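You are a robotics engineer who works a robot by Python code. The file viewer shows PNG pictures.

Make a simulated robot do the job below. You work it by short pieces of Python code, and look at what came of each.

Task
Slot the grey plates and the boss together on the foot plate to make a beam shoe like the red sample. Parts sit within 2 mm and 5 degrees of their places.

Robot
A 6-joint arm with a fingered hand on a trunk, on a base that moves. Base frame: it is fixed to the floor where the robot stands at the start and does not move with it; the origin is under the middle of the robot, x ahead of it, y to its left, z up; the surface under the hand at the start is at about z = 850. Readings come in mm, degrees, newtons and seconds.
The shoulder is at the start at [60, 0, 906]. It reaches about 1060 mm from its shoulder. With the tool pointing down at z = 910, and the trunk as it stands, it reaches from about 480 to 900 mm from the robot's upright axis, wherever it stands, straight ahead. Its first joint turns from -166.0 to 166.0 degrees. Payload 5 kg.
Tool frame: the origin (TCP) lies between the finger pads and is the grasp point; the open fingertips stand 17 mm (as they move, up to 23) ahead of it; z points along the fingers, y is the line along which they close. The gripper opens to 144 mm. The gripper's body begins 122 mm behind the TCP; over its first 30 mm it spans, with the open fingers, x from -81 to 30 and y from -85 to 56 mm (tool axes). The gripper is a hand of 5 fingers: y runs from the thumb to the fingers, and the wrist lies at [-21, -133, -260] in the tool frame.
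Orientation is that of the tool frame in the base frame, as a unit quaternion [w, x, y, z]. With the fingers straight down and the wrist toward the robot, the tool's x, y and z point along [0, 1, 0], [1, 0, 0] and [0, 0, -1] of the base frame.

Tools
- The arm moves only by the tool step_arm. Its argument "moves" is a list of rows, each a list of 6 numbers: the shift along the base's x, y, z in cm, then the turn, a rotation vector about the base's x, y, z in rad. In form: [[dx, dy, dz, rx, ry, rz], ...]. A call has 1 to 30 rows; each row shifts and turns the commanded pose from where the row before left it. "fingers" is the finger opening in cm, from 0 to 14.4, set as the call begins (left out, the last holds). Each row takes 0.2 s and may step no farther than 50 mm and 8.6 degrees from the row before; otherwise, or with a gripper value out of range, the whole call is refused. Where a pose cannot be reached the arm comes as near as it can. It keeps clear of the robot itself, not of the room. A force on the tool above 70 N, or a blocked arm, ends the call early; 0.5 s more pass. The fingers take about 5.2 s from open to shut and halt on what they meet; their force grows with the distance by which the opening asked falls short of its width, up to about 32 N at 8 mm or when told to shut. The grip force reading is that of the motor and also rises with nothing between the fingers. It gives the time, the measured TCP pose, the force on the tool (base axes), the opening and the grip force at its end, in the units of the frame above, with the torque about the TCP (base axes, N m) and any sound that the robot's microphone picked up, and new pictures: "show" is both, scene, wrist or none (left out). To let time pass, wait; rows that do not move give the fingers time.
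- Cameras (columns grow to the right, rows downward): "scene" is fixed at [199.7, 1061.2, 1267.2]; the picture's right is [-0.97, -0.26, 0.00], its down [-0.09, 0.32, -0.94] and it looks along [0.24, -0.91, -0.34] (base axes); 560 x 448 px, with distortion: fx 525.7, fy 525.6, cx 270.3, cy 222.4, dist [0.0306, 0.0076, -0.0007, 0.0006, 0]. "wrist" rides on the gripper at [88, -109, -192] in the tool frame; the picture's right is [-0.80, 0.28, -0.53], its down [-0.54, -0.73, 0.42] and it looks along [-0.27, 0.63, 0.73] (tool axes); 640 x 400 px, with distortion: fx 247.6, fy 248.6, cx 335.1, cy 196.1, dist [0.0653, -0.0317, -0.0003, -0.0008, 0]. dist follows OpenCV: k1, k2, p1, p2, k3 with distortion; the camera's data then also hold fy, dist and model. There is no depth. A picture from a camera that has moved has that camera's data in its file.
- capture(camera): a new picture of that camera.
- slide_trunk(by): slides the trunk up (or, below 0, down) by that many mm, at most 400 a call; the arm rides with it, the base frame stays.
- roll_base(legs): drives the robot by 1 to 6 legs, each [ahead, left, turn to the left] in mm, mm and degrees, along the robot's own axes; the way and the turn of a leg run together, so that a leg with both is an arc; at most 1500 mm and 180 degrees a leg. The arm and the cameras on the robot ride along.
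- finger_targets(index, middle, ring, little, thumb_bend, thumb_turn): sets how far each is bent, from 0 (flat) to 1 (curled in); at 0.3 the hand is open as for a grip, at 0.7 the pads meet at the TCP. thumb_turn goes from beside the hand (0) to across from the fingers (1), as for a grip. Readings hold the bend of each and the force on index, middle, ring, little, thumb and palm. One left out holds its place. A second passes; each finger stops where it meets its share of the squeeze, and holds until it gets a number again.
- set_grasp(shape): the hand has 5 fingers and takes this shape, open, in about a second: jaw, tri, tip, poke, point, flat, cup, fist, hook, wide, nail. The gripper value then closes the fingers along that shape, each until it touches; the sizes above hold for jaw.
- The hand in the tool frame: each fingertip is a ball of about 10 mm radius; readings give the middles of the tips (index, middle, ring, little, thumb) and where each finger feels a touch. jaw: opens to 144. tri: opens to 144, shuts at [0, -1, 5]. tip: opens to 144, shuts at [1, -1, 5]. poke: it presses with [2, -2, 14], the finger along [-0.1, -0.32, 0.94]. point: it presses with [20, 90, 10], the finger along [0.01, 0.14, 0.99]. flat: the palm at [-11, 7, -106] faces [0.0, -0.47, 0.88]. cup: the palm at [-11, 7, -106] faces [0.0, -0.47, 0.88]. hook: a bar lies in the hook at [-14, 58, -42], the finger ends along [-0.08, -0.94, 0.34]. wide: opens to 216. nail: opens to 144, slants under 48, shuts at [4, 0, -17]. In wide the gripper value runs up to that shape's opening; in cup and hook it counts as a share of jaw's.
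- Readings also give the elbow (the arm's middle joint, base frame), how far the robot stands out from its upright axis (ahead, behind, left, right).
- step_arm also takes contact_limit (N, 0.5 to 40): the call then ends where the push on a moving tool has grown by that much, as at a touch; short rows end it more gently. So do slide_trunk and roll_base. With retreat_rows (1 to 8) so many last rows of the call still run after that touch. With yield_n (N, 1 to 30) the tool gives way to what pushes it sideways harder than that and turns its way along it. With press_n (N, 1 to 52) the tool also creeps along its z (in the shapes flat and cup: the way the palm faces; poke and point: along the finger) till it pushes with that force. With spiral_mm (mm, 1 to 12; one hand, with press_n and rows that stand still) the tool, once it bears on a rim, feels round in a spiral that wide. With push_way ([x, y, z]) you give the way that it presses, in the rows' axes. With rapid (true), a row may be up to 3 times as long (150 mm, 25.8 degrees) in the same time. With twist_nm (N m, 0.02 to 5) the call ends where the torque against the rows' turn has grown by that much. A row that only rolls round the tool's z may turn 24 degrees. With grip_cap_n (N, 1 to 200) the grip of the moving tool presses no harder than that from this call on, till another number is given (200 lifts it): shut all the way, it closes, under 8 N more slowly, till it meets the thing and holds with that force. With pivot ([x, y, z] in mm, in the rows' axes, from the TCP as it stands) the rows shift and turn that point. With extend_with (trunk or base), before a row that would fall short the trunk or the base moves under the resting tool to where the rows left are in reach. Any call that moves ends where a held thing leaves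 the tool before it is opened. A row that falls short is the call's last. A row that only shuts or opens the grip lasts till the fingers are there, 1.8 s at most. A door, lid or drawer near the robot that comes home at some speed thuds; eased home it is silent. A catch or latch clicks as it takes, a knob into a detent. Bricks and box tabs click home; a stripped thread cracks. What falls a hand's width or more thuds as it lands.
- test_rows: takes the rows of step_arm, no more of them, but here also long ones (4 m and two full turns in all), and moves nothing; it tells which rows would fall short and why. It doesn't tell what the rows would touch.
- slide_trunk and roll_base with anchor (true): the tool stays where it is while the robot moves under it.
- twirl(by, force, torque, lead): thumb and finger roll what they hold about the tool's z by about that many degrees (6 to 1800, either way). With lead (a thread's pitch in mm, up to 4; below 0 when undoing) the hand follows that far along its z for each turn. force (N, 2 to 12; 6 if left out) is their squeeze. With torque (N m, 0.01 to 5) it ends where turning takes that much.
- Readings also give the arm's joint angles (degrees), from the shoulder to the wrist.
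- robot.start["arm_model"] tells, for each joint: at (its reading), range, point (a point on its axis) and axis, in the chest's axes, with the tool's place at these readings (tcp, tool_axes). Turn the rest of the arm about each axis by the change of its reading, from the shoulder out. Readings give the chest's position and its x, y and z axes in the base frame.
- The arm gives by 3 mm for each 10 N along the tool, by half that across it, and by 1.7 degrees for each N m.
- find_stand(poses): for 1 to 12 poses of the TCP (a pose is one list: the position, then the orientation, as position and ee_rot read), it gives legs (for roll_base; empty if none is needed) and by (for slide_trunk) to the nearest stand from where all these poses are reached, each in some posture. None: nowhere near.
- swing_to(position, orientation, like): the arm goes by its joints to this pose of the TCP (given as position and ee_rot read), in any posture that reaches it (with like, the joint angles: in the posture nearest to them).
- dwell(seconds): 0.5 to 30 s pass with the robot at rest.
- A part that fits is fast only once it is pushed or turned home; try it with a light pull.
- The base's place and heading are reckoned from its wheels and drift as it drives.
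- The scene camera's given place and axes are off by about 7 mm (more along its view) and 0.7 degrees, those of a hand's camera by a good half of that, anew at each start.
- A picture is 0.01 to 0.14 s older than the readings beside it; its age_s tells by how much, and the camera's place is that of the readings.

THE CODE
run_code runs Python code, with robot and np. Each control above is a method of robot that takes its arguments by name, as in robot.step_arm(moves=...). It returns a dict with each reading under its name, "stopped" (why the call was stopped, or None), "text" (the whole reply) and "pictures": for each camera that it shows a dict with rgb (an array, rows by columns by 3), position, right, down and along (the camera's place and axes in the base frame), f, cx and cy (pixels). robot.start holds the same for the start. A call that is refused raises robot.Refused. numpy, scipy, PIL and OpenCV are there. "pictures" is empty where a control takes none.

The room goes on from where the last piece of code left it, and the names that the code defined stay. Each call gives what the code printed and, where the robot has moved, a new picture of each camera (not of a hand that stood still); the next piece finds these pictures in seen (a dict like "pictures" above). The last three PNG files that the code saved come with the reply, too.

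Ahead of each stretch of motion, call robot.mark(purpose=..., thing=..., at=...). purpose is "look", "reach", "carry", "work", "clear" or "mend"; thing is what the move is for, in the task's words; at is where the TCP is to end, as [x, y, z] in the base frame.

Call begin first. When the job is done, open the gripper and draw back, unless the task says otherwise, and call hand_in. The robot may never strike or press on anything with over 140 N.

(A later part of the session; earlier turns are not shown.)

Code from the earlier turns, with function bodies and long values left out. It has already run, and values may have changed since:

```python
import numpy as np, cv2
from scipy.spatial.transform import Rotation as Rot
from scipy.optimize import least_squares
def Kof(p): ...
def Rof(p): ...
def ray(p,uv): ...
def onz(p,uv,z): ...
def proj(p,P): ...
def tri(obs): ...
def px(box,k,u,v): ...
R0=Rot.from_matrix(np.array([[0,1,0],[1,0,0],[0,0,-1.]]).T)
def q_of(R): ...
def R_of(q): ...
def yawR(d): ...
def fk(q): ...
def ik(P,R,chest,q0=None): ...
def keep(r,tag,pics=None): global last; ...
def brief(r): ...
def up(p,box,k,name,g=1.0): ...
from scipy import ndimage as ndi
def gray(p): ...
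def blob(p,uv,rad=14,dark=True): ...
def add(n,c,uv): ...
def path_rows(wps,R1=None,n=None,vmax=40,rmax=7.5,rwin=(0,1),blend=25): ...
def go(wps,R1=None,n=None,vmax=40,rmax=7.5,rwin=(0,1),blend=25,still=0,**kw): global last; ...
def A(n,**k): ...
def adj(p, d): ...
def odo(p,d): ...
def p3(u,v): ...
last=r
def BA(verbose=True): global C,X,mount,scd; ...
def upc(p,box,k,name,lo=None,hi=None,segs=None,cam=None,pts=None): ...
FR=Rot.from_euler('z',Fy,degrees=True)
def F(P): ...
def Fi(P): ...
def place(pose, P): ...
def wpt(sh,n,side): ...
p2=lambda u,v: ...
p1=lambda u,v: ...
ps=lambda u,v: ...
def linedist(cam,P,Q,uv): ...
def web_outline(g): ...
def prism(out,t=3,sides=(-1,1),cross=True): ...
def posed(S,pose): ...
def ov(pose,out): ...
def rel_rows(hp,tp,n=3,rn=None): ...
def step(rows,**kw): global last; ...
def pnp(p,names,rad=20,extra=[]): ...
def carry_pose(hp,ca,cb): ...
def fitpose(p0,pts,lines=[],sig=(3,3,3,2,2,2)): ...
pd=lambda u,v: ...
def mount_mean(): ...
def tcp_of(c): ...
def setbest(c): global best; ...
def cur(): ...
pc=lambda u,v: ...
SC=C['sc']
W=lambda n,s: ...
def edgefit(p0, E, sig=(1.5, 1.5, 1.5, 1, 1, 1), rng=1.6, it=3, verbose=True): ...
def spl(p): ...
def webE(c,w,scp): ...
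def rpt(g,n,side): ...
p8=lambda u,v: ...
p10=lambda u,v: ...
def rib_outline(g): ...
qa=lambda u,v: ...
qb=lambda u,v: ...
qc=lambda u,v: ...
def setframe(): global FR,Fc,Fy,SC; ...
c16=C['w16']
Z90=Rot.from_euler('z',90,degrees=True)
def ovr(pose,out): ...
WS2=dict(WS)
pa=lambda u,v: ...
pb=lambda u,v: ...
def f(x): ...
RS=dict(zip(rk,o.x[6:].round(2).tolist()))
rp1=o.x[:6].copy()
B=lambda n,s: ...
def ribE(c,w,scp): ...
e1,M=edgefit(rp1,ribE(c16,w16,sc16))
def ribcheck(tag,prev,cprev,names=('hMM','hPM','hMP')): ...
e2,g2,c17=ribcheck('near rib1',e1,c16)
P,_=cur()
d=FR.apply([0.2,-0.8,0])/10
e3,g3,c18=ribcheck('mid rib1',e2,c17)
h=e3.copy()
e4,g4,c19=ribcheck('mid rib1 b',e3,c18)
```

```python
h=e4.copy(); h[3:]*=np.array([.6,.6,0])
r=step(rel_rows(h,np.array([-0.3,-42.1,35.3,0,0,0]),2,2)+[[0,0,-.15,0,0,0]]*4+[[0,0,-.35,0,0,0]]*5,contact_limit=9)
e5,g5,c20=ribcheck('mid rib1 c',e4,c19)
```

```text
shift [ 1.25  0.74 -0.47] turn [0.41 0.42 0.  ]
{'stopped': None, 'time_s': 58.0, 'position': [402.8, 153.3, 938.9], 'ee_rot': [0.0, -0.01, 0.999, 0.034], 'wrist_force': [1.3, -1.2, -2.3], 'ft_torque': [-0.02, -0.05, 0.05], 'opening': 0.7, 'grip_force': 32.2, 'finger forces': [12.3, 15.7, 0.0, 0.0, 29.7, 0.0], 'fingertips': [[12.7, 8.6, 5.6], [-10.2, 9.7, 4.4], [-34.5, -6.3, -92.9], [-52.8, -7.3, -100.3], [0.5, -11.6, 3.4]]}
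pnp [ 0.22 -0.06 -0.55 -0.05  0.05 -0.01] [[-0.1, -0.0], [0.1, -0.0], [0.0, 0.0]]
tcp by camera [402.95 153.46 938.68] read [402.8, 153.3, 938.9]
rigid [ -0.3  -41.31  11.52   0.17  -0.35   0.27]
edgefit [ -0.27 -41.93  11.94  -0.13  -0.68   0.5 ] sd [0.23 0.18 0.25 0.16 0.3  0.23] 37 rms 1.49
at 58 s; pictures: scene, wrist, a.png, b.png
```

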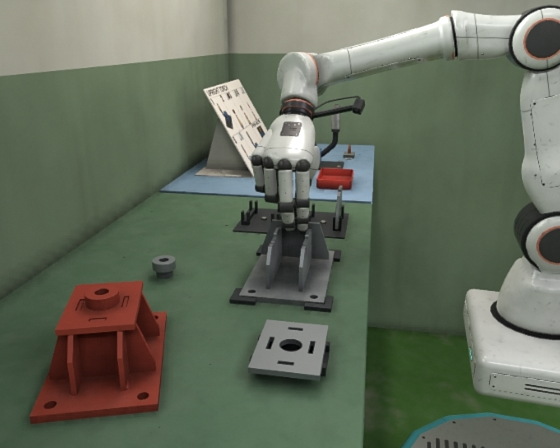

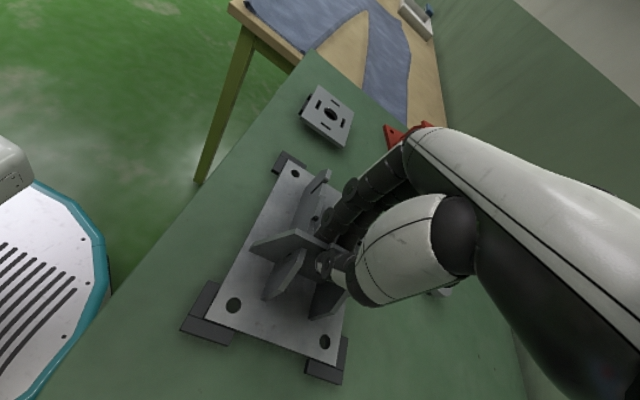

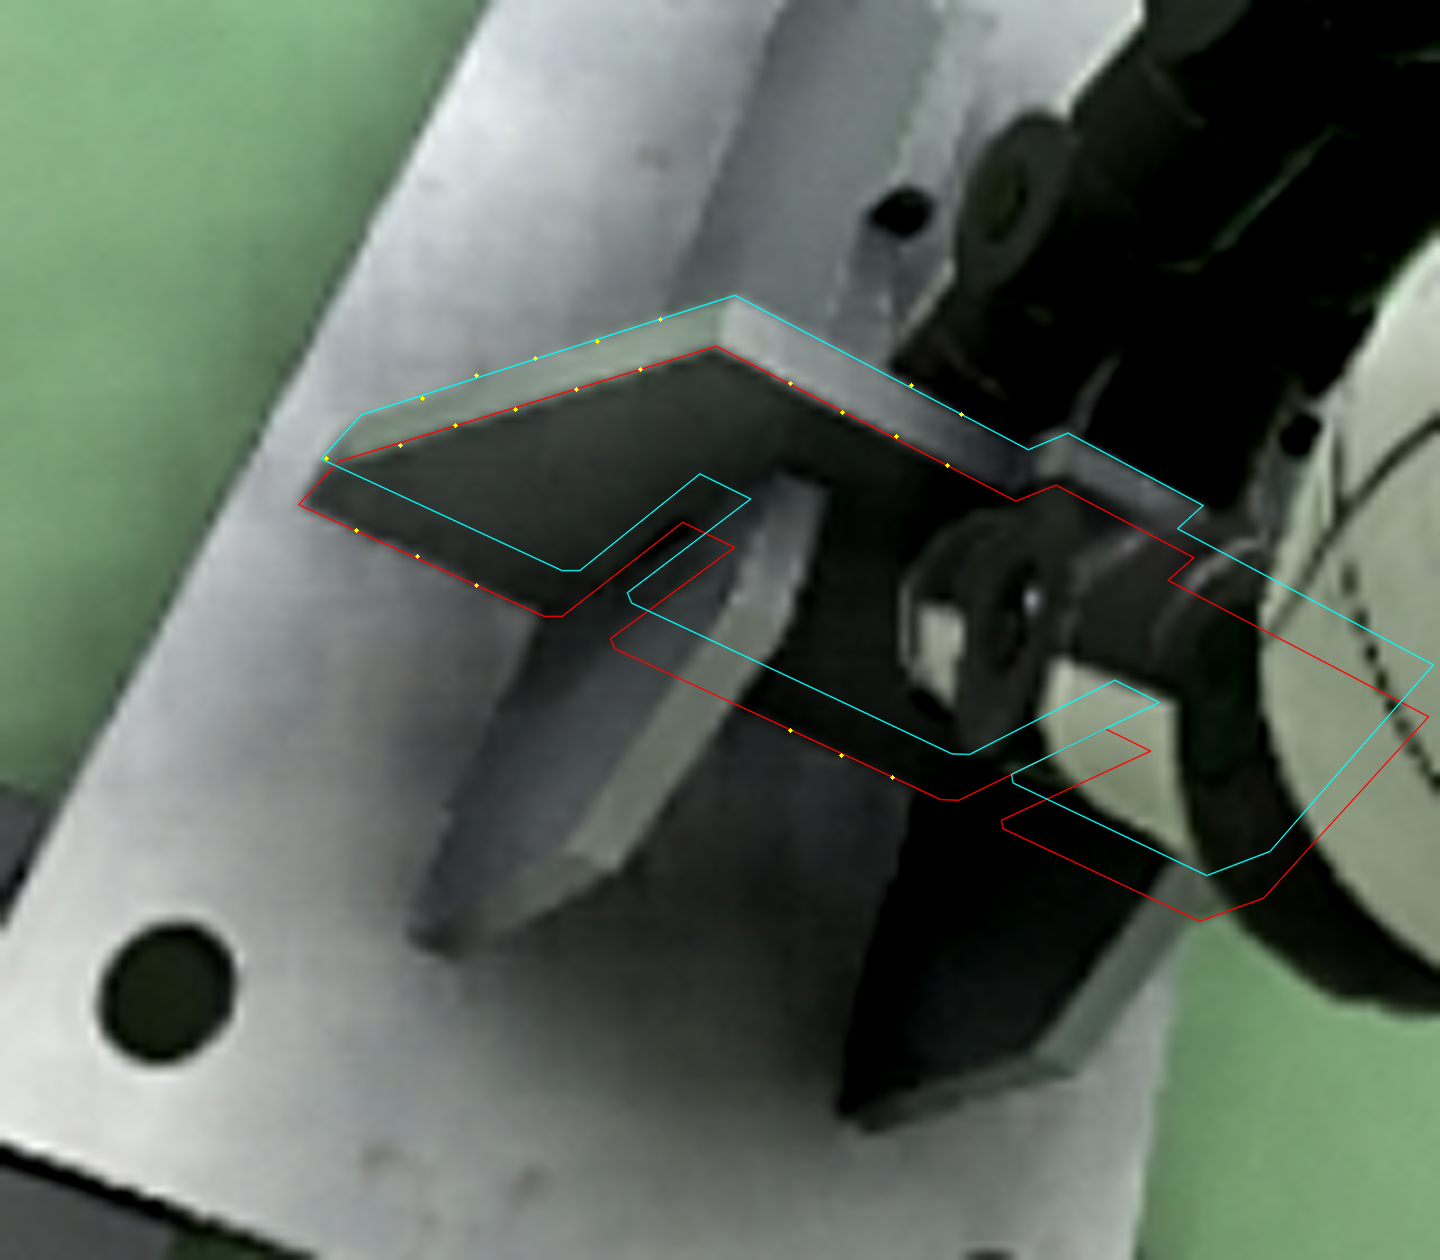

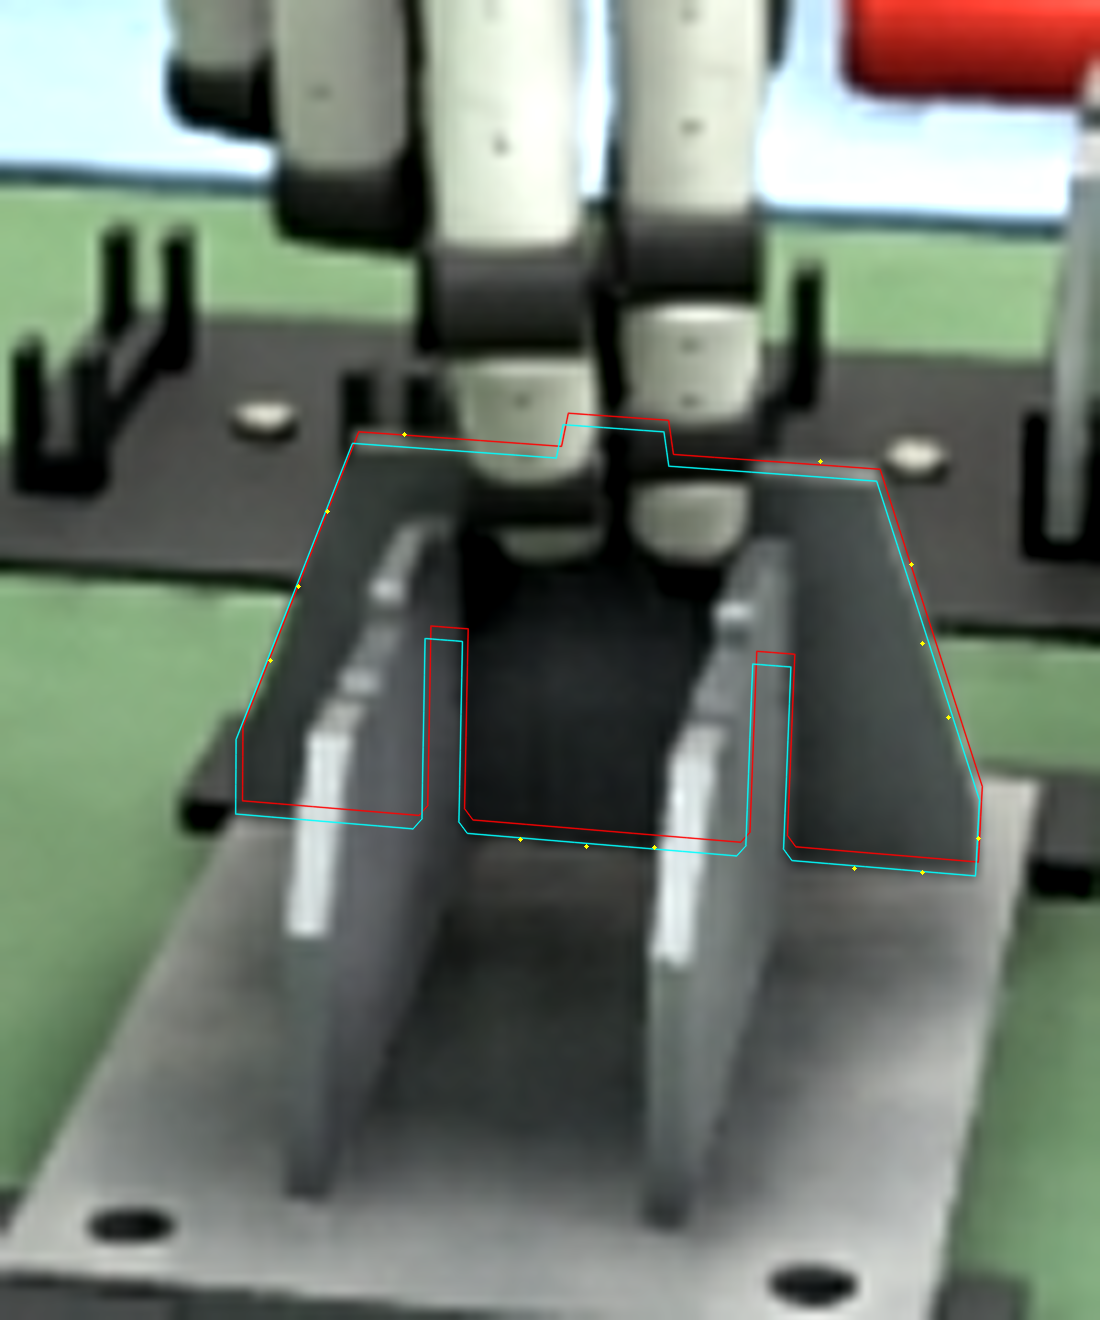

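```python
h=np.array([-0.3,-41.8,11.9,0,-0.45,0])
r=step(rel_rows(h,np.array([-0.1,-42.0,-5,0,0,0]),8,3)+[[0]*6]*2,contact_limit=16)
e6,g6,c21=ribcheck('in rib1',e5,c20)
```

```text
shift [  0.74  -0.14 -16.88] turn [-0.04  0.45  0.  ]
{'stopped': None, 'time_s': 60.3, 'position': [404.5, 153.5, 926.9], 'ee_rot': [-0.004, -0.011, 0.999, 0.035], 'wrist_force': [2.5, 0.5, 6.7], 'ft_torque': [0.01, 0.0, 0.08], 'opening': 0.9, 'grip_force': 31.9, 'finger forces': [14.3, 15.9, 0.1, 0.0, 30.4, 0.0], 'fingertips': [[12.7, 8.6, 5.6], [-11.5, 9.8, 5.4], [-34.5, -6.3, -92.9], [-52.8, -7.3, -100.3], [1.1, -10.9, 3.9]]}
mean force [1.6, -0.82, 7.37]
pnp [-0.46 -0.56  0.67 -0.01  0.03 -0.03] [[-0.1, 0.0], [0.1, -0.1], [0.1, 0.1]]
tcp by camera [404.21 153.03 927.04] read [404.5, 153.5, 926.9]
rigid [  0.61 -42.49   0.31  -0.1   -0.39   0.59]
edgefit [  0.13 -41.36   0.38   0.14  -0.19   0.07] sd [0.26 0.51 0.37 0.27 0.41 0.5 ] 29 rms 1.38
at 60 s; pictures: scene, wrist, a.png, b.png
```

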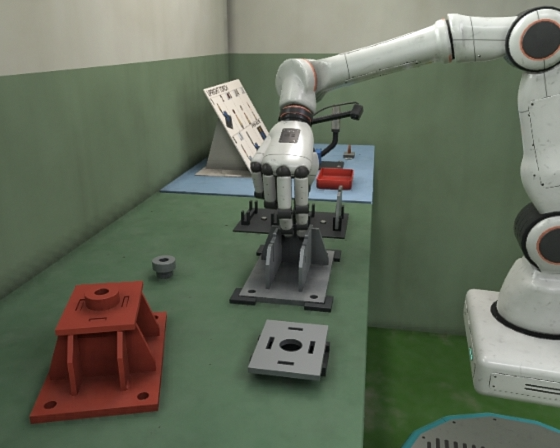

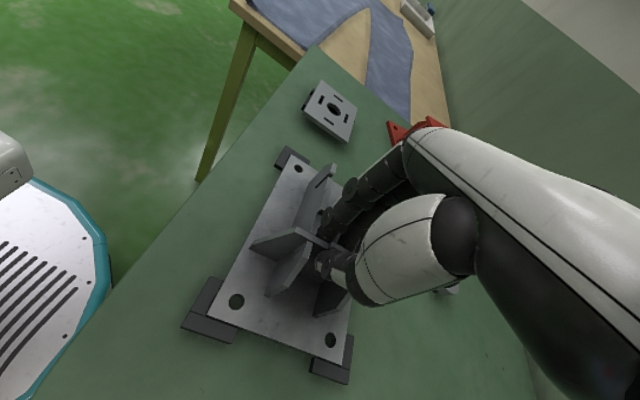

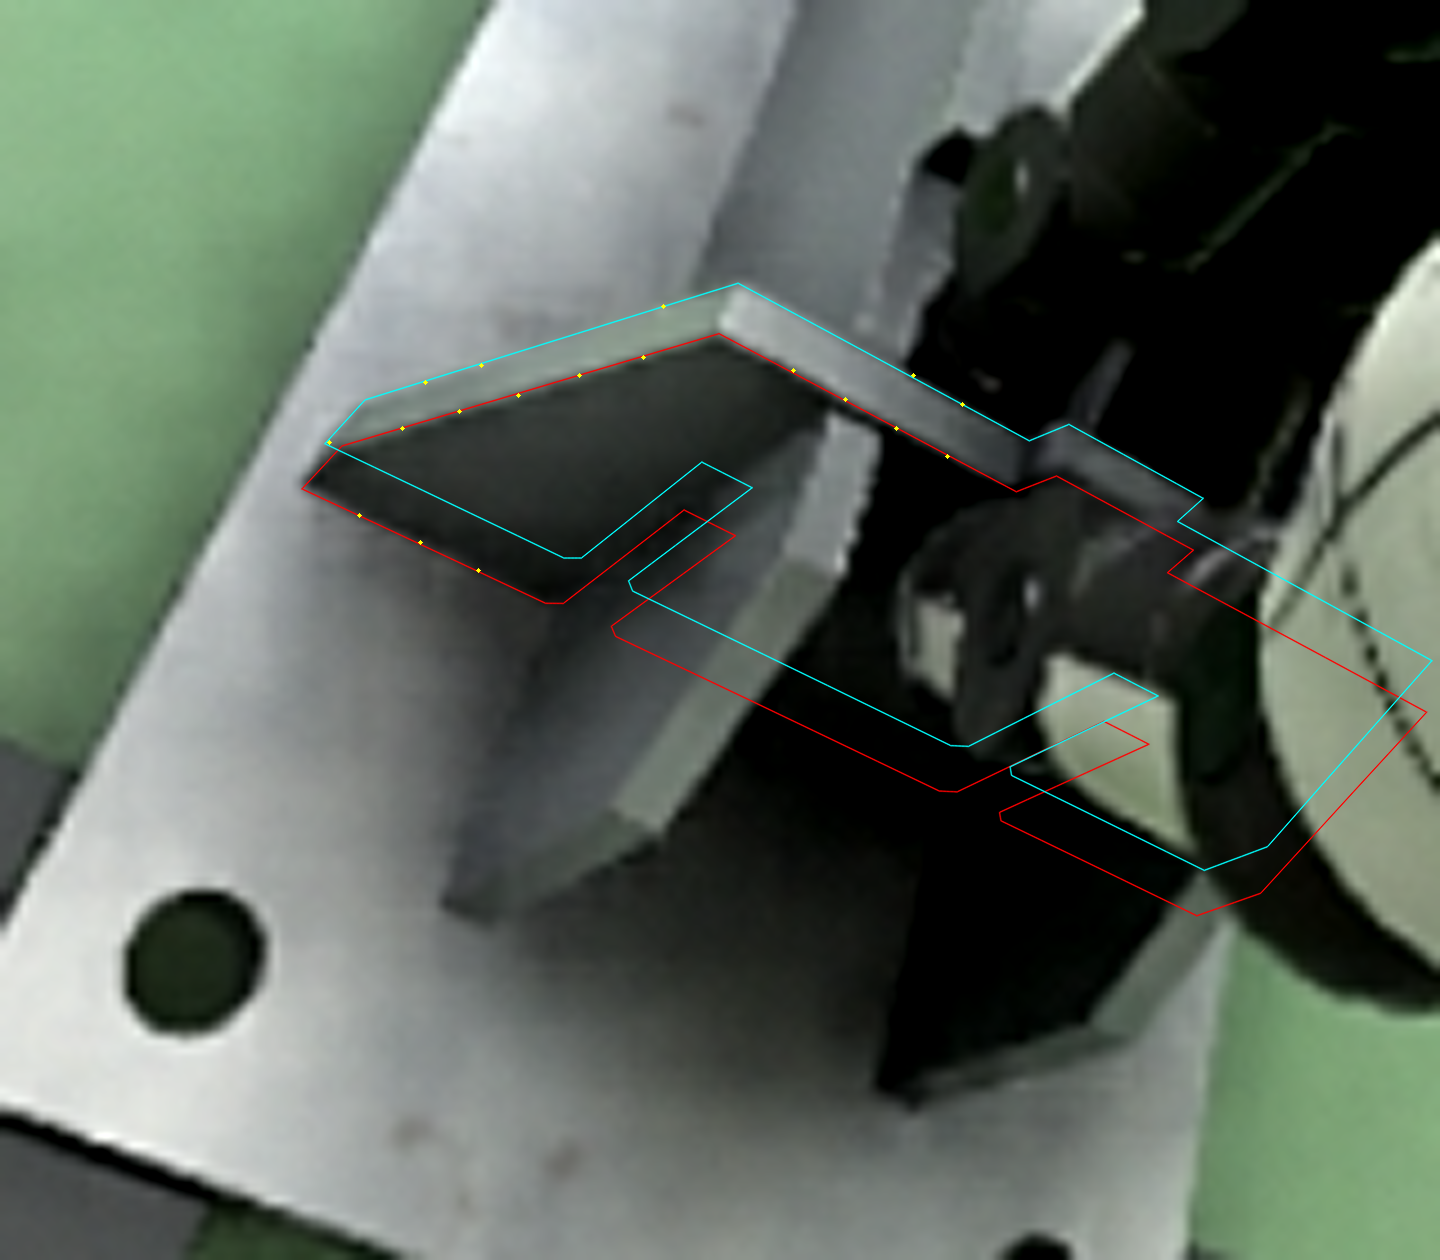

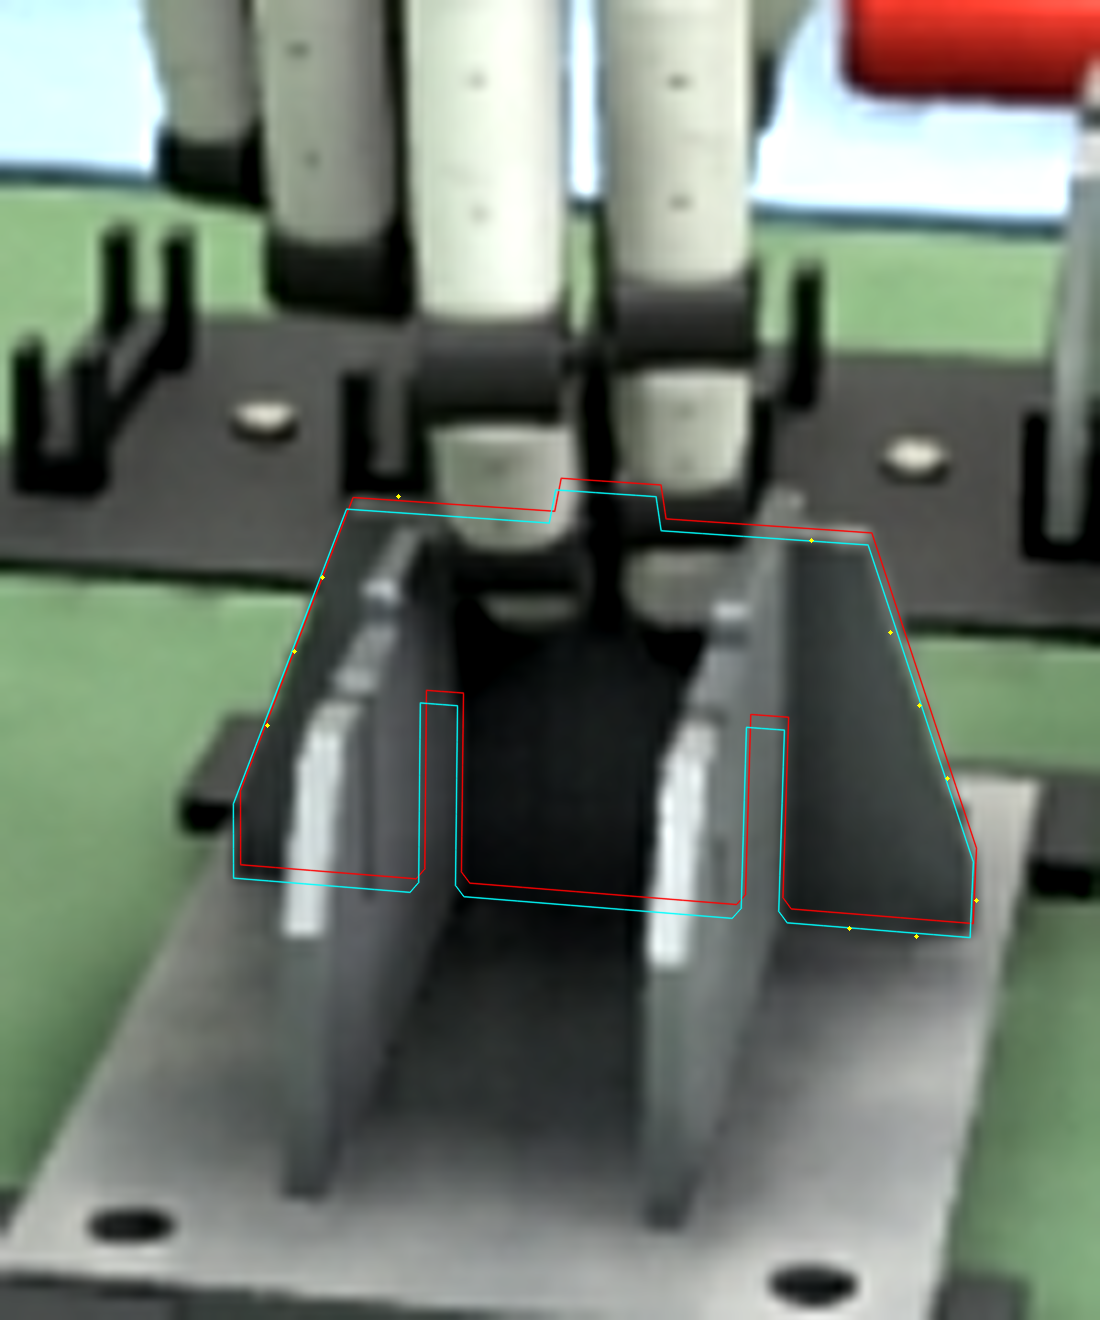

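```python
robot.mark(purpose='clear',thing='grey plate (first short rib)',at=[404,153,975])
r=step([[0,0,.25,0,0,0],[0,0,.2,0,0,0],[0]*6],fingers=1.6)
RG=FR*Rot.from_rotvec([0,-2.6,-1.8],degrees=True)*R0
G=F([-64.6,-289.0,71.0]); print(G)
robot.mark(purpose='reach',thing='grey plate (second short rib) in the rack',at=G.tolist())
P,_=cur()
r=go([(P[0],P[1],990),G+[0,0,58],G+[0,0,30]],RG,vmax=32,blend=28,rwin=(.12,.92))
v=keep(r,'above rib2'); w22=v['w']; sc22=v['c']
c22=pnp(w22,['hPM','hMM','boss'],20); setbest(c22)
rr=np.array([-65,-290.5,4.1,0,0,0])
upc(w22,(200,200,380,350),8,'a.png',20,150,ov(rr,rib_outline(RS)),c22)
upc(w22,(0,0,200,200),7,'b.png',20,150,ovr(np.array([0,-42,0,0,0,0.]),rib_outline(RS))+ov(np.array([-28,0,0,0,0,0.]),web_outline(WS2)),c22)
```

```text
{'stopped': None, 'time_s': 61.4, 'position': [403.3, 153.4, 927.2], 'ee_rot': [-0.005, -0.01, 0.999, 0.033], 'wrist_force': [0.1, 1.0, 0.4], 'ft_torque': [-0.01, 0.02, -0.02], 'opening': 16.4, 'grip_force': 0.0, 'finger forces': [0.1, 0.0, 0.0, 0.1, 0.1, 0.1], 'fingertips': [[13.2, 17.8, 5.8], [-12.4, 17.9, 5.5], [-35.2, -9.7, -88.2], [-51.9, -9.6, -98.7], [0.6, -18.8, 3.5]]}
[360.63 -98.4  930.8 ]
{'stopped': None, 'time_s': 66.0, 'position': [360.6, -98.2, 959.9], 'ee_rot': [0.016, 0.691, 0.723, 0.014], 'wrist_force': [0.3, 0.6, 0.7], 'ft_torque': [-0.02, -0.02, -0.01], 'opening': 17.0, 'grip_force': 0.0, 'finger forces': [0.0, 0.0, 0.0, 0.0, 0.1, 0.1], 'fingertips': [[13.3, 18.4, 4.7], [-12.4, 17.9, 5.5], [-35.1, -10.4, -78.7], [-52.6, -12.1, -87.4], [0.0, -19.4, 3.9]]}
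Traceback (most recent call last):
  File "code43", line 10, in <module>
    c22=pnp(w22,['hPM','hMM','boss'],20); setbest(c22)
  File "code20", line 18, in pnp
    for n in names: O.append((X[n],blob(p,proj(p0,X[n])[0],rad if n!='boss' else 8)))
                                   ~~~~^^^^^^^^^^^^^^^^^^^^^^^^^^^^^^^^^^^^^^^^^^^^
  File "code8", line 8, in blob
    loc=a[max(0,v-y0-1):v-y0+2,max(0,u-x0-1):u-x0+2]; lo=loc.min(); hi=np.percentile(a,75)
                                                         ~~~~~~~^^
ValueError: zero-size array to reduction operation minimum which has no identity
at 66 s; pictures: scene, wrist
```

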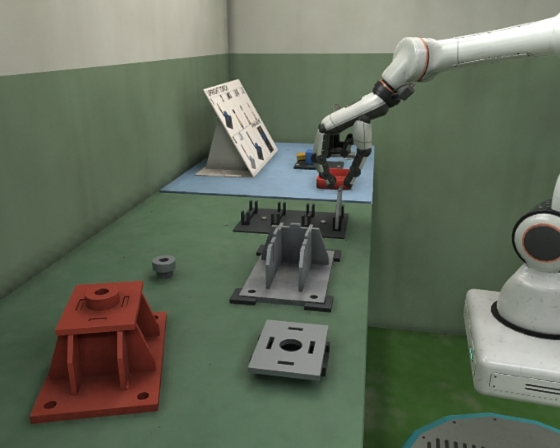

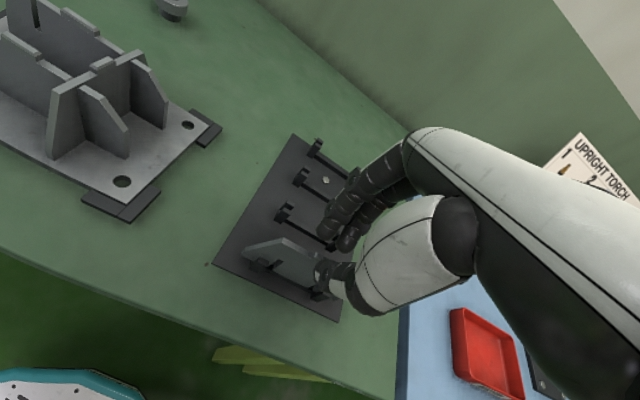

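```python
c22=pnp(w22,['hPM','hMM'],20); setbest(c22)
rr=np.array([-65,-290.5,4.1,0,0,0])
upc(w22,(200,200,380,350),8,'a.png',20,150,ov(rr,rib_outline(RS)),c22)
upc(w22,(0,0,200,200),7,'b.png',20,150,ovr(np.array([0,-42,0,0,0,0.]),rib_outline(RS))+ov(np.array([-28,0,0,0,0,0.]),web_outline(WS2)),c22)
```

```text
pnp [-0.21 -0.27 -1.02  0.05 -0.04  0.02] [[0.0, -0.0], [-0.0, 0.0]]
tcp by camera [360.8  -98.94 959.37] read [360.6, -98.2, 959.9]
at 66 s; pictures: a.png, b.png
```

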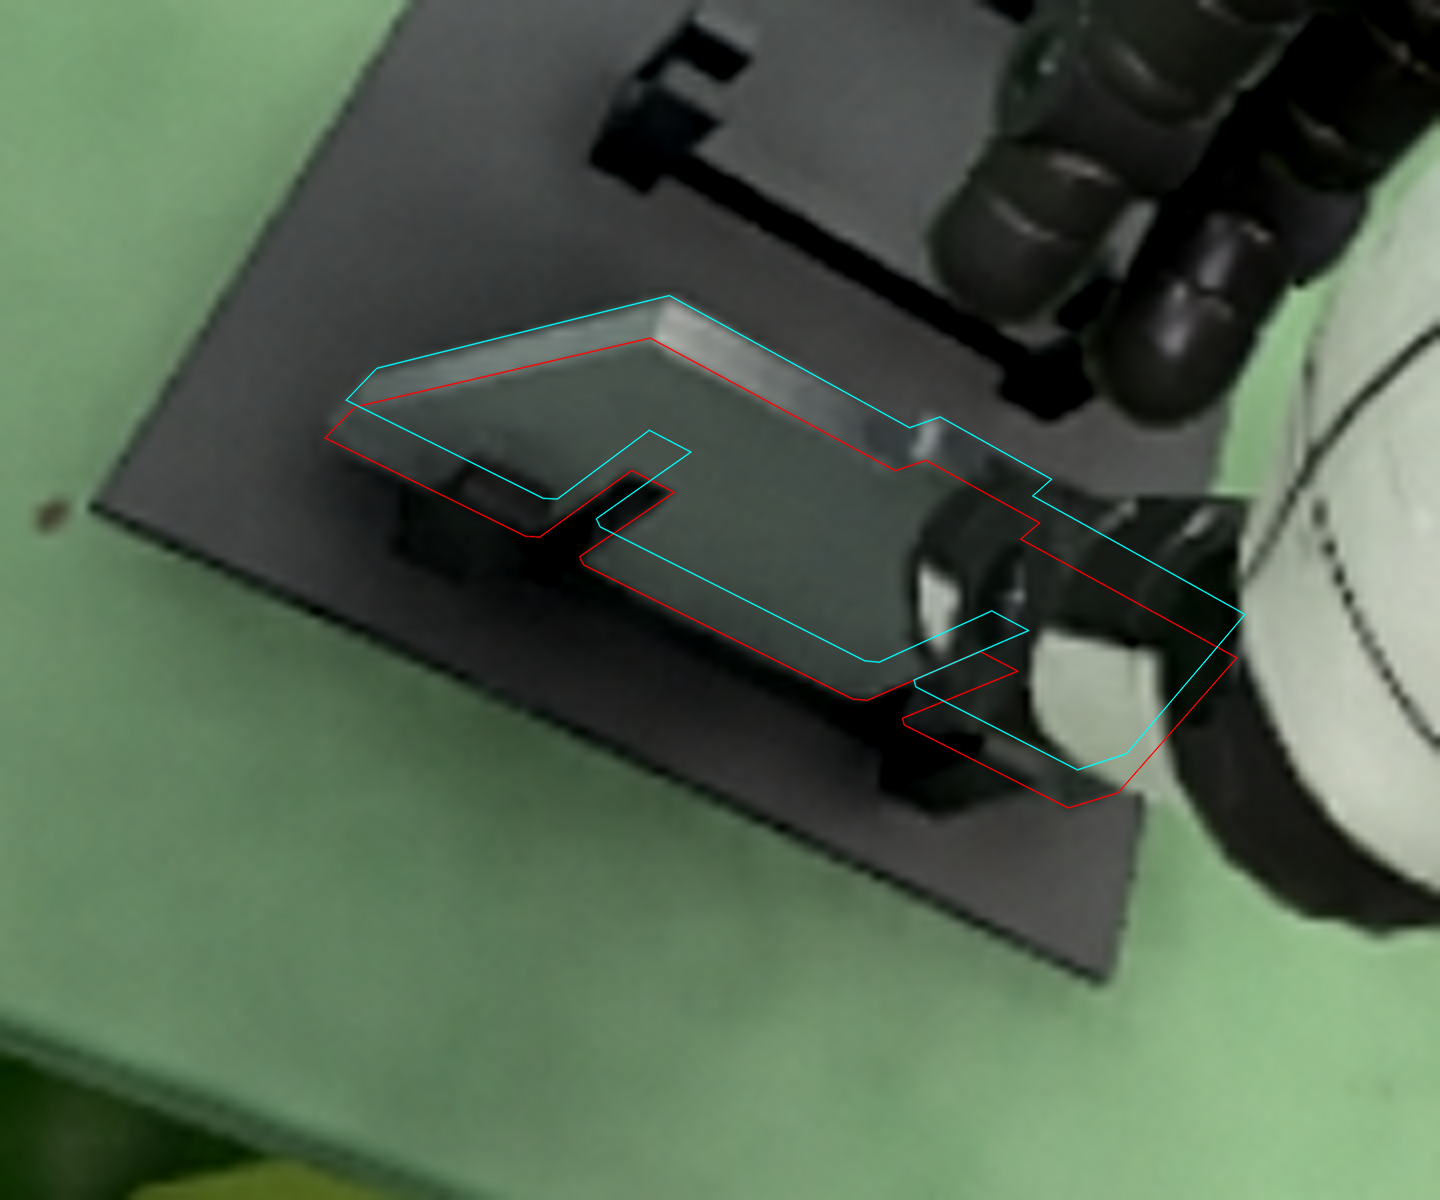

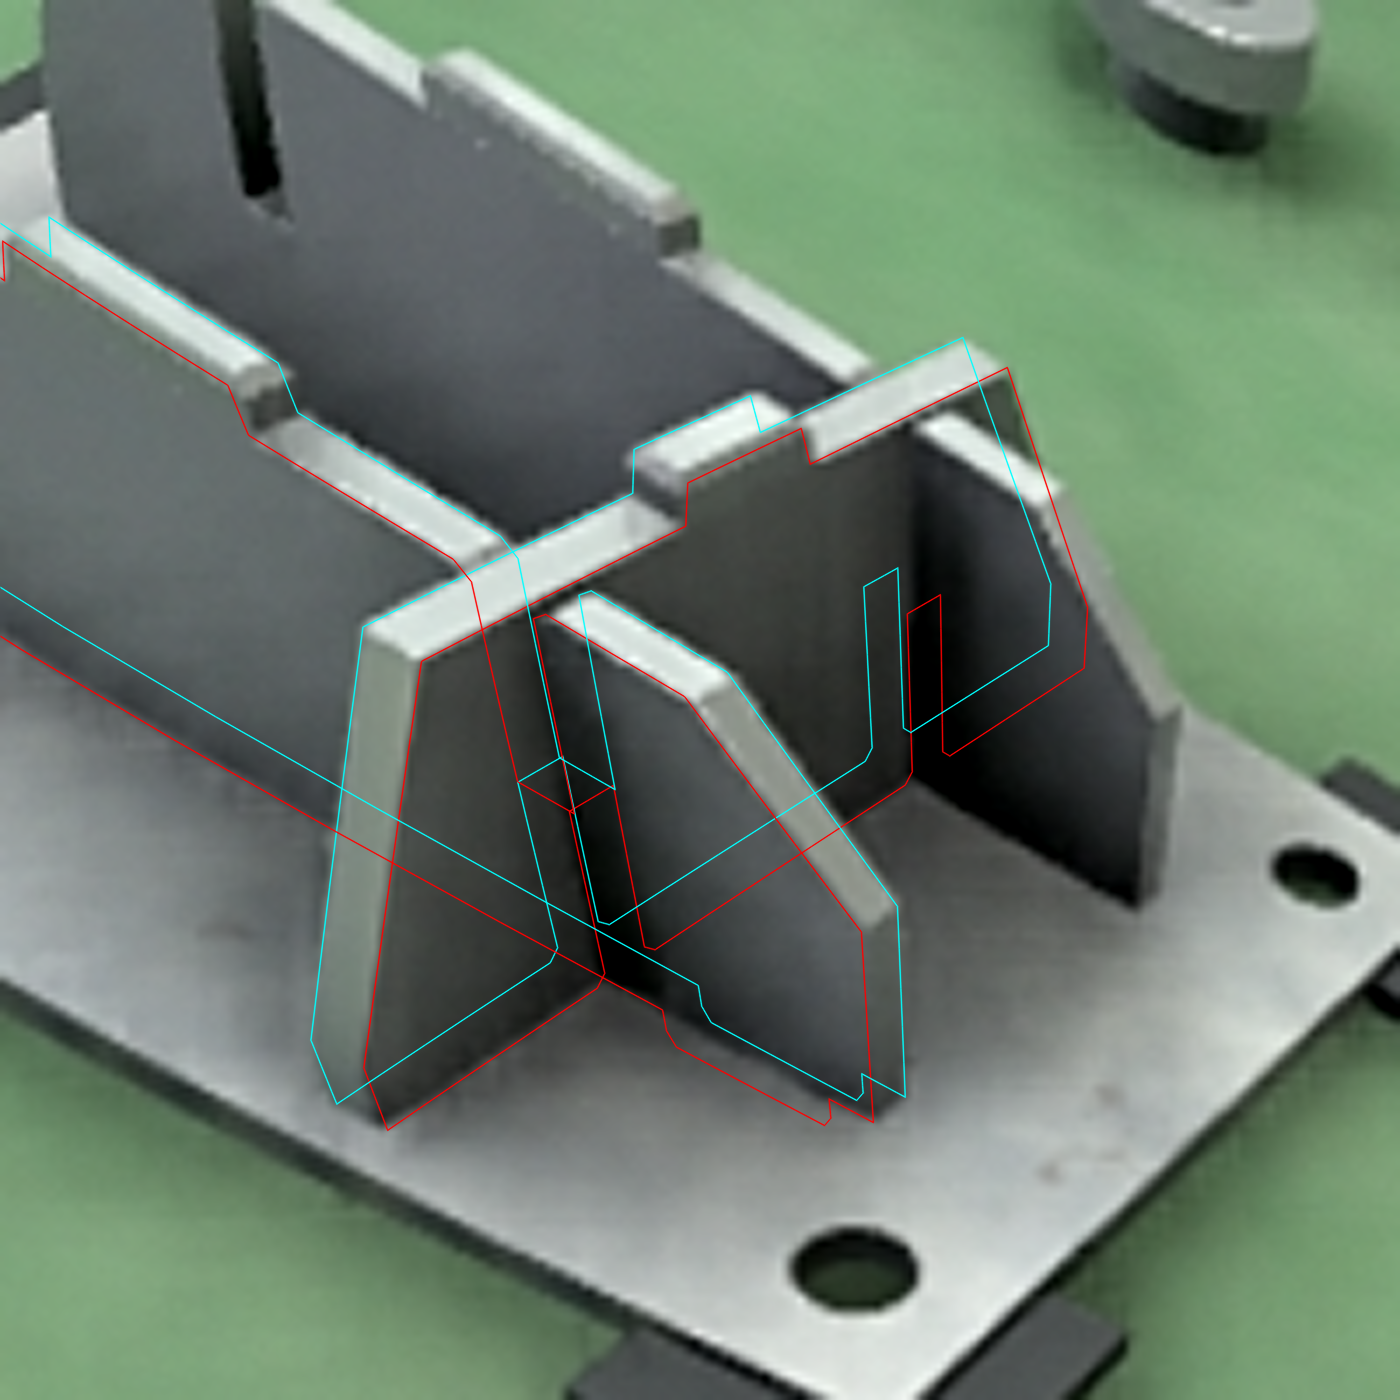

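```python
r=go([G],RG,n=5)
r=step([[0]*6],fingers=0); print(r['touch'])
v=keep(r,'grip rib2'); w23=v['w']; c23=pnp(w23,['hPM','hMM'],22); setbest(c23)
P,_=cur(); L=Fi(P); print(L)
ok=min(r['finger forces'][0],r['finger forces'][1])>7 and r['finger forces'][4]>20
if ok:
    RG90=Z90*RG; off=Z90.apply(L-rr[:3]); T=np.array([0,42,0])+off
    robot.mark(purpose='carry',thing='grey plate (second short rib) to the notches of the webs',at=F(T).tolist())
    r=go([F(L+[0,0,110]),F(T+[0,0,114]),F(T+[0,0,81])],RG90,vmax=28,rwin=(.12,.9),blend=40,still=2)
    v=keep(r,'hover rib2'); w24=v['w']; sc24=v['c']; c24=pnp(w24,['hMM','hPM','hMP'],14); setbest(c24)
    g=carry_pose(rr,c23,c24); g[3:]=(Rot.from_rotvec(g[3:],degrees=True)*Z90.inv()).as_rotvec(degrees=True); print(g)
    e,M=edgefit(g,ribE(c24,w24,sc24),sig=(3,3,3,2,2,3),rng=2.5); e7,M=edgefit(e,ribE(c24,w24,sc24))
    upc(w24,(215,195,375,335),9,'a.png',20,130,ovr(e7,rib_outline(RS)),c24,pts=[m[2] for m in M if m[0] is c24])
    upc(sc24,(235,185,335,305),11,'b.png',20,150,ovr(e7,rib_outline(RS)),SC,pts=[m[2] for m in M if m[0] is SC])
```

```text
{'stopped': None, 'time_s': 67.5, 'position': [360.5, -98.2, 931.2], 'ee_rot': [0.018, 0.69, 0.723, 0.018], 'wrist_force': [0.7, -0.7, 0.4], 'ft_torque': [0.01, 0.01, -0.04], 'opening': 17.0, 'grip_force': 0.1, 'finger forces': [0.0, 0.0, 0.0, 0.0, 0.0, 0.0], 'fingertips': [[13.3, 18.4, 4.7], [-12.4, 17.9, 5.5], [-35.1, -10.4, -78.7], [-52.6, -12.1, -87.4], [0.0, -19.4, 3.9]]}
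{'stopped': None, 'time_s': 69.0, 'position': [360.1, -98.5, 931.3], 'ee_rot': [0.018, 0.69, 0.723, 0.017], 'wrist_force': [-0.6, 0.3, 0.4], 'ft_torque': [-0.03, -0.01, 0.02], 'opening': 1.6, 'grip_force': 31.6, 'finger forces': [13.3, 15.3, 0.0, 0.0, 28.7, 0.0], 'fingertips': [[10.4, 9.1, 4.4], [-12.3, 9.4, 5.3], [-34.9, -9.9, -85.8], [-51.1, -10.6, -94.1], [0.5, -11.4, 2.9]]}
mean force [0.04, 0.1, 0.4]
[[10.6, 1.6, 4.5], [-13.0, 1.8, 5.1], None, None, [0.1, -3.9, 3.9]]
pnp [ 0.02 -0.37 -0.66  0.03 -0.01  0.03] [[0.0, -0.0], [-0.0, 0.0]]
tcp by camera [361.31 -98.53 930.23] read [360.1, -98.5, 931.3]
[ -63.94 -289.19   70.43]
{'stopped': None, 'time_s': 74.2, 'position': [398.6, 238.3, 1008.3], 'ee_rot': [-0.006, -0.026, 0.999, 0.021], 'wrist_force': [0.1, 0.0, -3.2], 'ft_torque': [0.03, 0.0, 0.05], 'opening': 0.1, 'grip_force': 31.7, 'finger forces': [12.8, 15.3, 0.0, 0.1, 28.1, 0.0], 'fingertips': [[10.4, 9.1, 4.4], [-12.3, 9.4, 5.3], [-36.2, -5.9, -92.8], [-53.5, -8.1, -99.7], [0.2, -12.0, 4.6]]}
Traceback (most recent call last):
  File "code45", line 11, in <module>
    v=keep(r,'hover rib2'); w24=v['w']; sc24=v['c']; c24=pnp(w24,['hMM','hPM','hMP'],14); setbest(c24)
                                                         ~~~^^^^^^^^^^^^^^^^^^^^^^^^^^^^
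  File "code20", line 18, in pnp
    for n in names: O.append((X[n],blob(p,proj(p0,X[n])[0],rad if n!='boss' else 8)))
                                   ~~~~^^^^^^^^^^^^^^^^^^^^^^^^^^^^^^^^^^^^^^^^^^^^
  File "code8", line 8, in blob
    loc=a[max(0,v-y0-1):v-y0+2,max(0,u-x0-1):u-x0+2]; lo=loc.min(); hi=np.percentile(a,75)
                                                         ~~~~~~~^^
ValueError: zero-size array to reduction operation minimum which has no identity
at 74 s; pictures: scene, wrist
```

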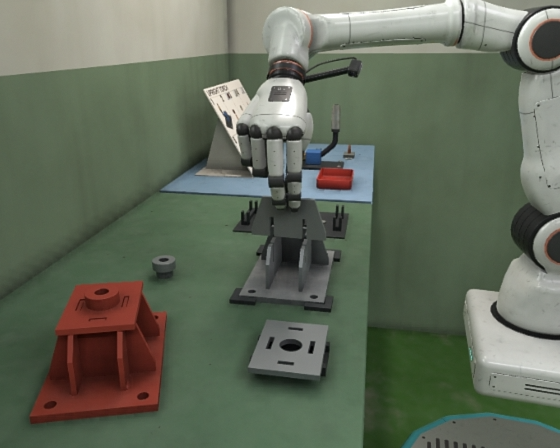

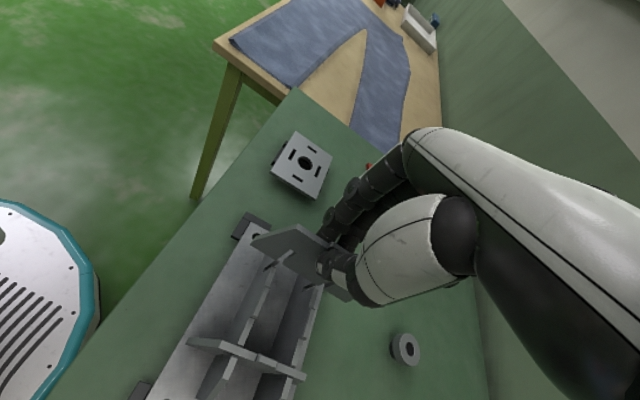

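```python
def find_edges(c,im,SEG,rng=1.6):
    M=[]; spl(im)
    for A_,B_ in SEG:
        uv=proj(c,[A_,B_]); ns=max(1,int(round(np.linalg.norm(uv[1]-uv[0])/8)))
        for j in range(ns):
            PP=A_+np.outer(np.linspace(j/ns,(j+1)/ns,9),B_-A_); U=proj(c,PP)
            if U.min()<4 or U[:,0].max()>635 or U[:,1].max()>395: continue
            d=U[-1]-U[0]; nrm=np.array([-d[1],d[0]])/np.linalg.norm(d); ss=np.arange(-rng-1,rng+1.01,.1); G_=U[:,None,:]+ss[None,:,None]*nrm
            prof=np.stack([ndi.map_coordinates(im['spl'][k],[G_[...,1],G_[...,0]],order=3,prefilter=False).mean(0) for k in range(3)],1)
            gr=np.linalg.norm(prof[10:]-prof[:-10],axis=1); s2=ss[5:-5]; k=np.argmax(np.where(abs(s2)<=rng,gr,0))
            if abs(s2[k])<rng-.05 and gr[k]>8: M.append((PP[4],U[4]+s2[k]*nrm,nrm))
    return M
def pnp2(p,names,SEG):
    p0=adj(p,mount); O=[]
    for n in names:
        u=proj(p0,X[n])[0]
        if 8<u[0]<632 and 8<u[1]<392: O.append((X[n],blob(p,u,9 if n[0] in 'bt' else 16)))
    d=np.zeros(6); Pw=np.array([a for a,b in O]); U=np.array([b for a,b in O]); M=[]
    for it in range(3):
        def f(d):
            c=adj(p,mount+d); r=[d[:3]/.9,d[3:]/.1,((proj(c,Pw)-U)/.15).ravel()]
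            if M: r.append(((proj(c,[m[0] for m in M])-[m[1] for m in M])*[m[2] for m in M]).sum(1)/.35)
            return np.concatenate(r)
        o=least_squares(f,d,loss='soft_l1',f_scale=1.5); d=o.x; c=adj(p,mount+d)
        if it<2: M=find_edges(c,p,SEG)
    print('pnp2',d,(proj(c,Pw)-U).round(1).tolist(),len(M),np.sqrt(np.mean(o.fun[6:]**2)).round(2)); return c
def fs(*L): return [(F(a),F(b)) for a,b in L]
SEG2=fs(([-42,-39,70],[-33,-39,70]),([-42,-45,70],[-33,-45,70]),([-23,-39,70],[-12,-39,70]),([-23,-45,70],[-12,-45,70]),([14,-39,70],[23,-39,70]),([14,-45,70],[23,-45,70]),([33,-39,70],[42,-39,70]),([33,-45,70],[42,-45,70]),
  ([-25,-35,70],[-25,-18,70]),([-25,18,70],[-25,35,70]),([25,-35,70],[25,-18,70]),([25,18,70],[25,35,70]))
c24=pnp2(w24,['boss','tP','tM','tR','tL'],SEG2); setbest(c24)
g=carry_pose(rr,c23,c24); g[3:]=(Rot.from_rotvec(g[3:],degrees=True)*Z90.inv()).as_rotvec(degrees=True); print(g)
e,M=edgefit(g,ribE(c24,w24,sc24),sig=(3,3,3,2,2,3),rng=2.5); e7,M=edgefit(e,ribE(c24,w24,sc24))
webs=ov(np.array([-28,0,0,0,0,0.]),web_outline(WS2))+ov(np.array([28,0,0,0,0,0.]),web_outline(WS2))
upc(w24,(180,205,375,400),7,'a.png',20,130,ovr(e7,rib_outline(RS))+webs+ovr(np.array([0,-42,0,0,0,0.]),rib_outline(RS)),c24,pts=[m[2] for m in M if m[0] is c24])
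upc(sc24,(235,185,335,305),11,'b.png',20,150,ovr(e7,rib_outline(RS)),SC,pts=[m[2] for m in M if m[0] is SC])
```

```text
pnp2 [ 0.16  0.36 -0.16  0.09  0.07 -0.02] [[-0.1, -0.2], [0.3, 0.1], [0.0, 0.0], [-0.1, 0.0], [0.1, -0.0]] 19 0.83
tcp by camera [ 398.08  238.28 1008.29] read [398.6, 238.3, 1008.3]
[-0.33 42.18 82.15 -0.43  0.48  0.22]
edgefit [-0.11 40.52 82.4  -1.88  0.14 -3.71] sd [0.21 0.14 0.18 0.17 0.25 0.17] 38 rms 1.99
edgefit [-0.23 40.48 82.4  -1.88  0.13 -3.68] sd [0.21 0.14 0.18 0.16 0.24 0.17] 38 rms 1.51
at 74 s; pictures: a.png, b.png
```

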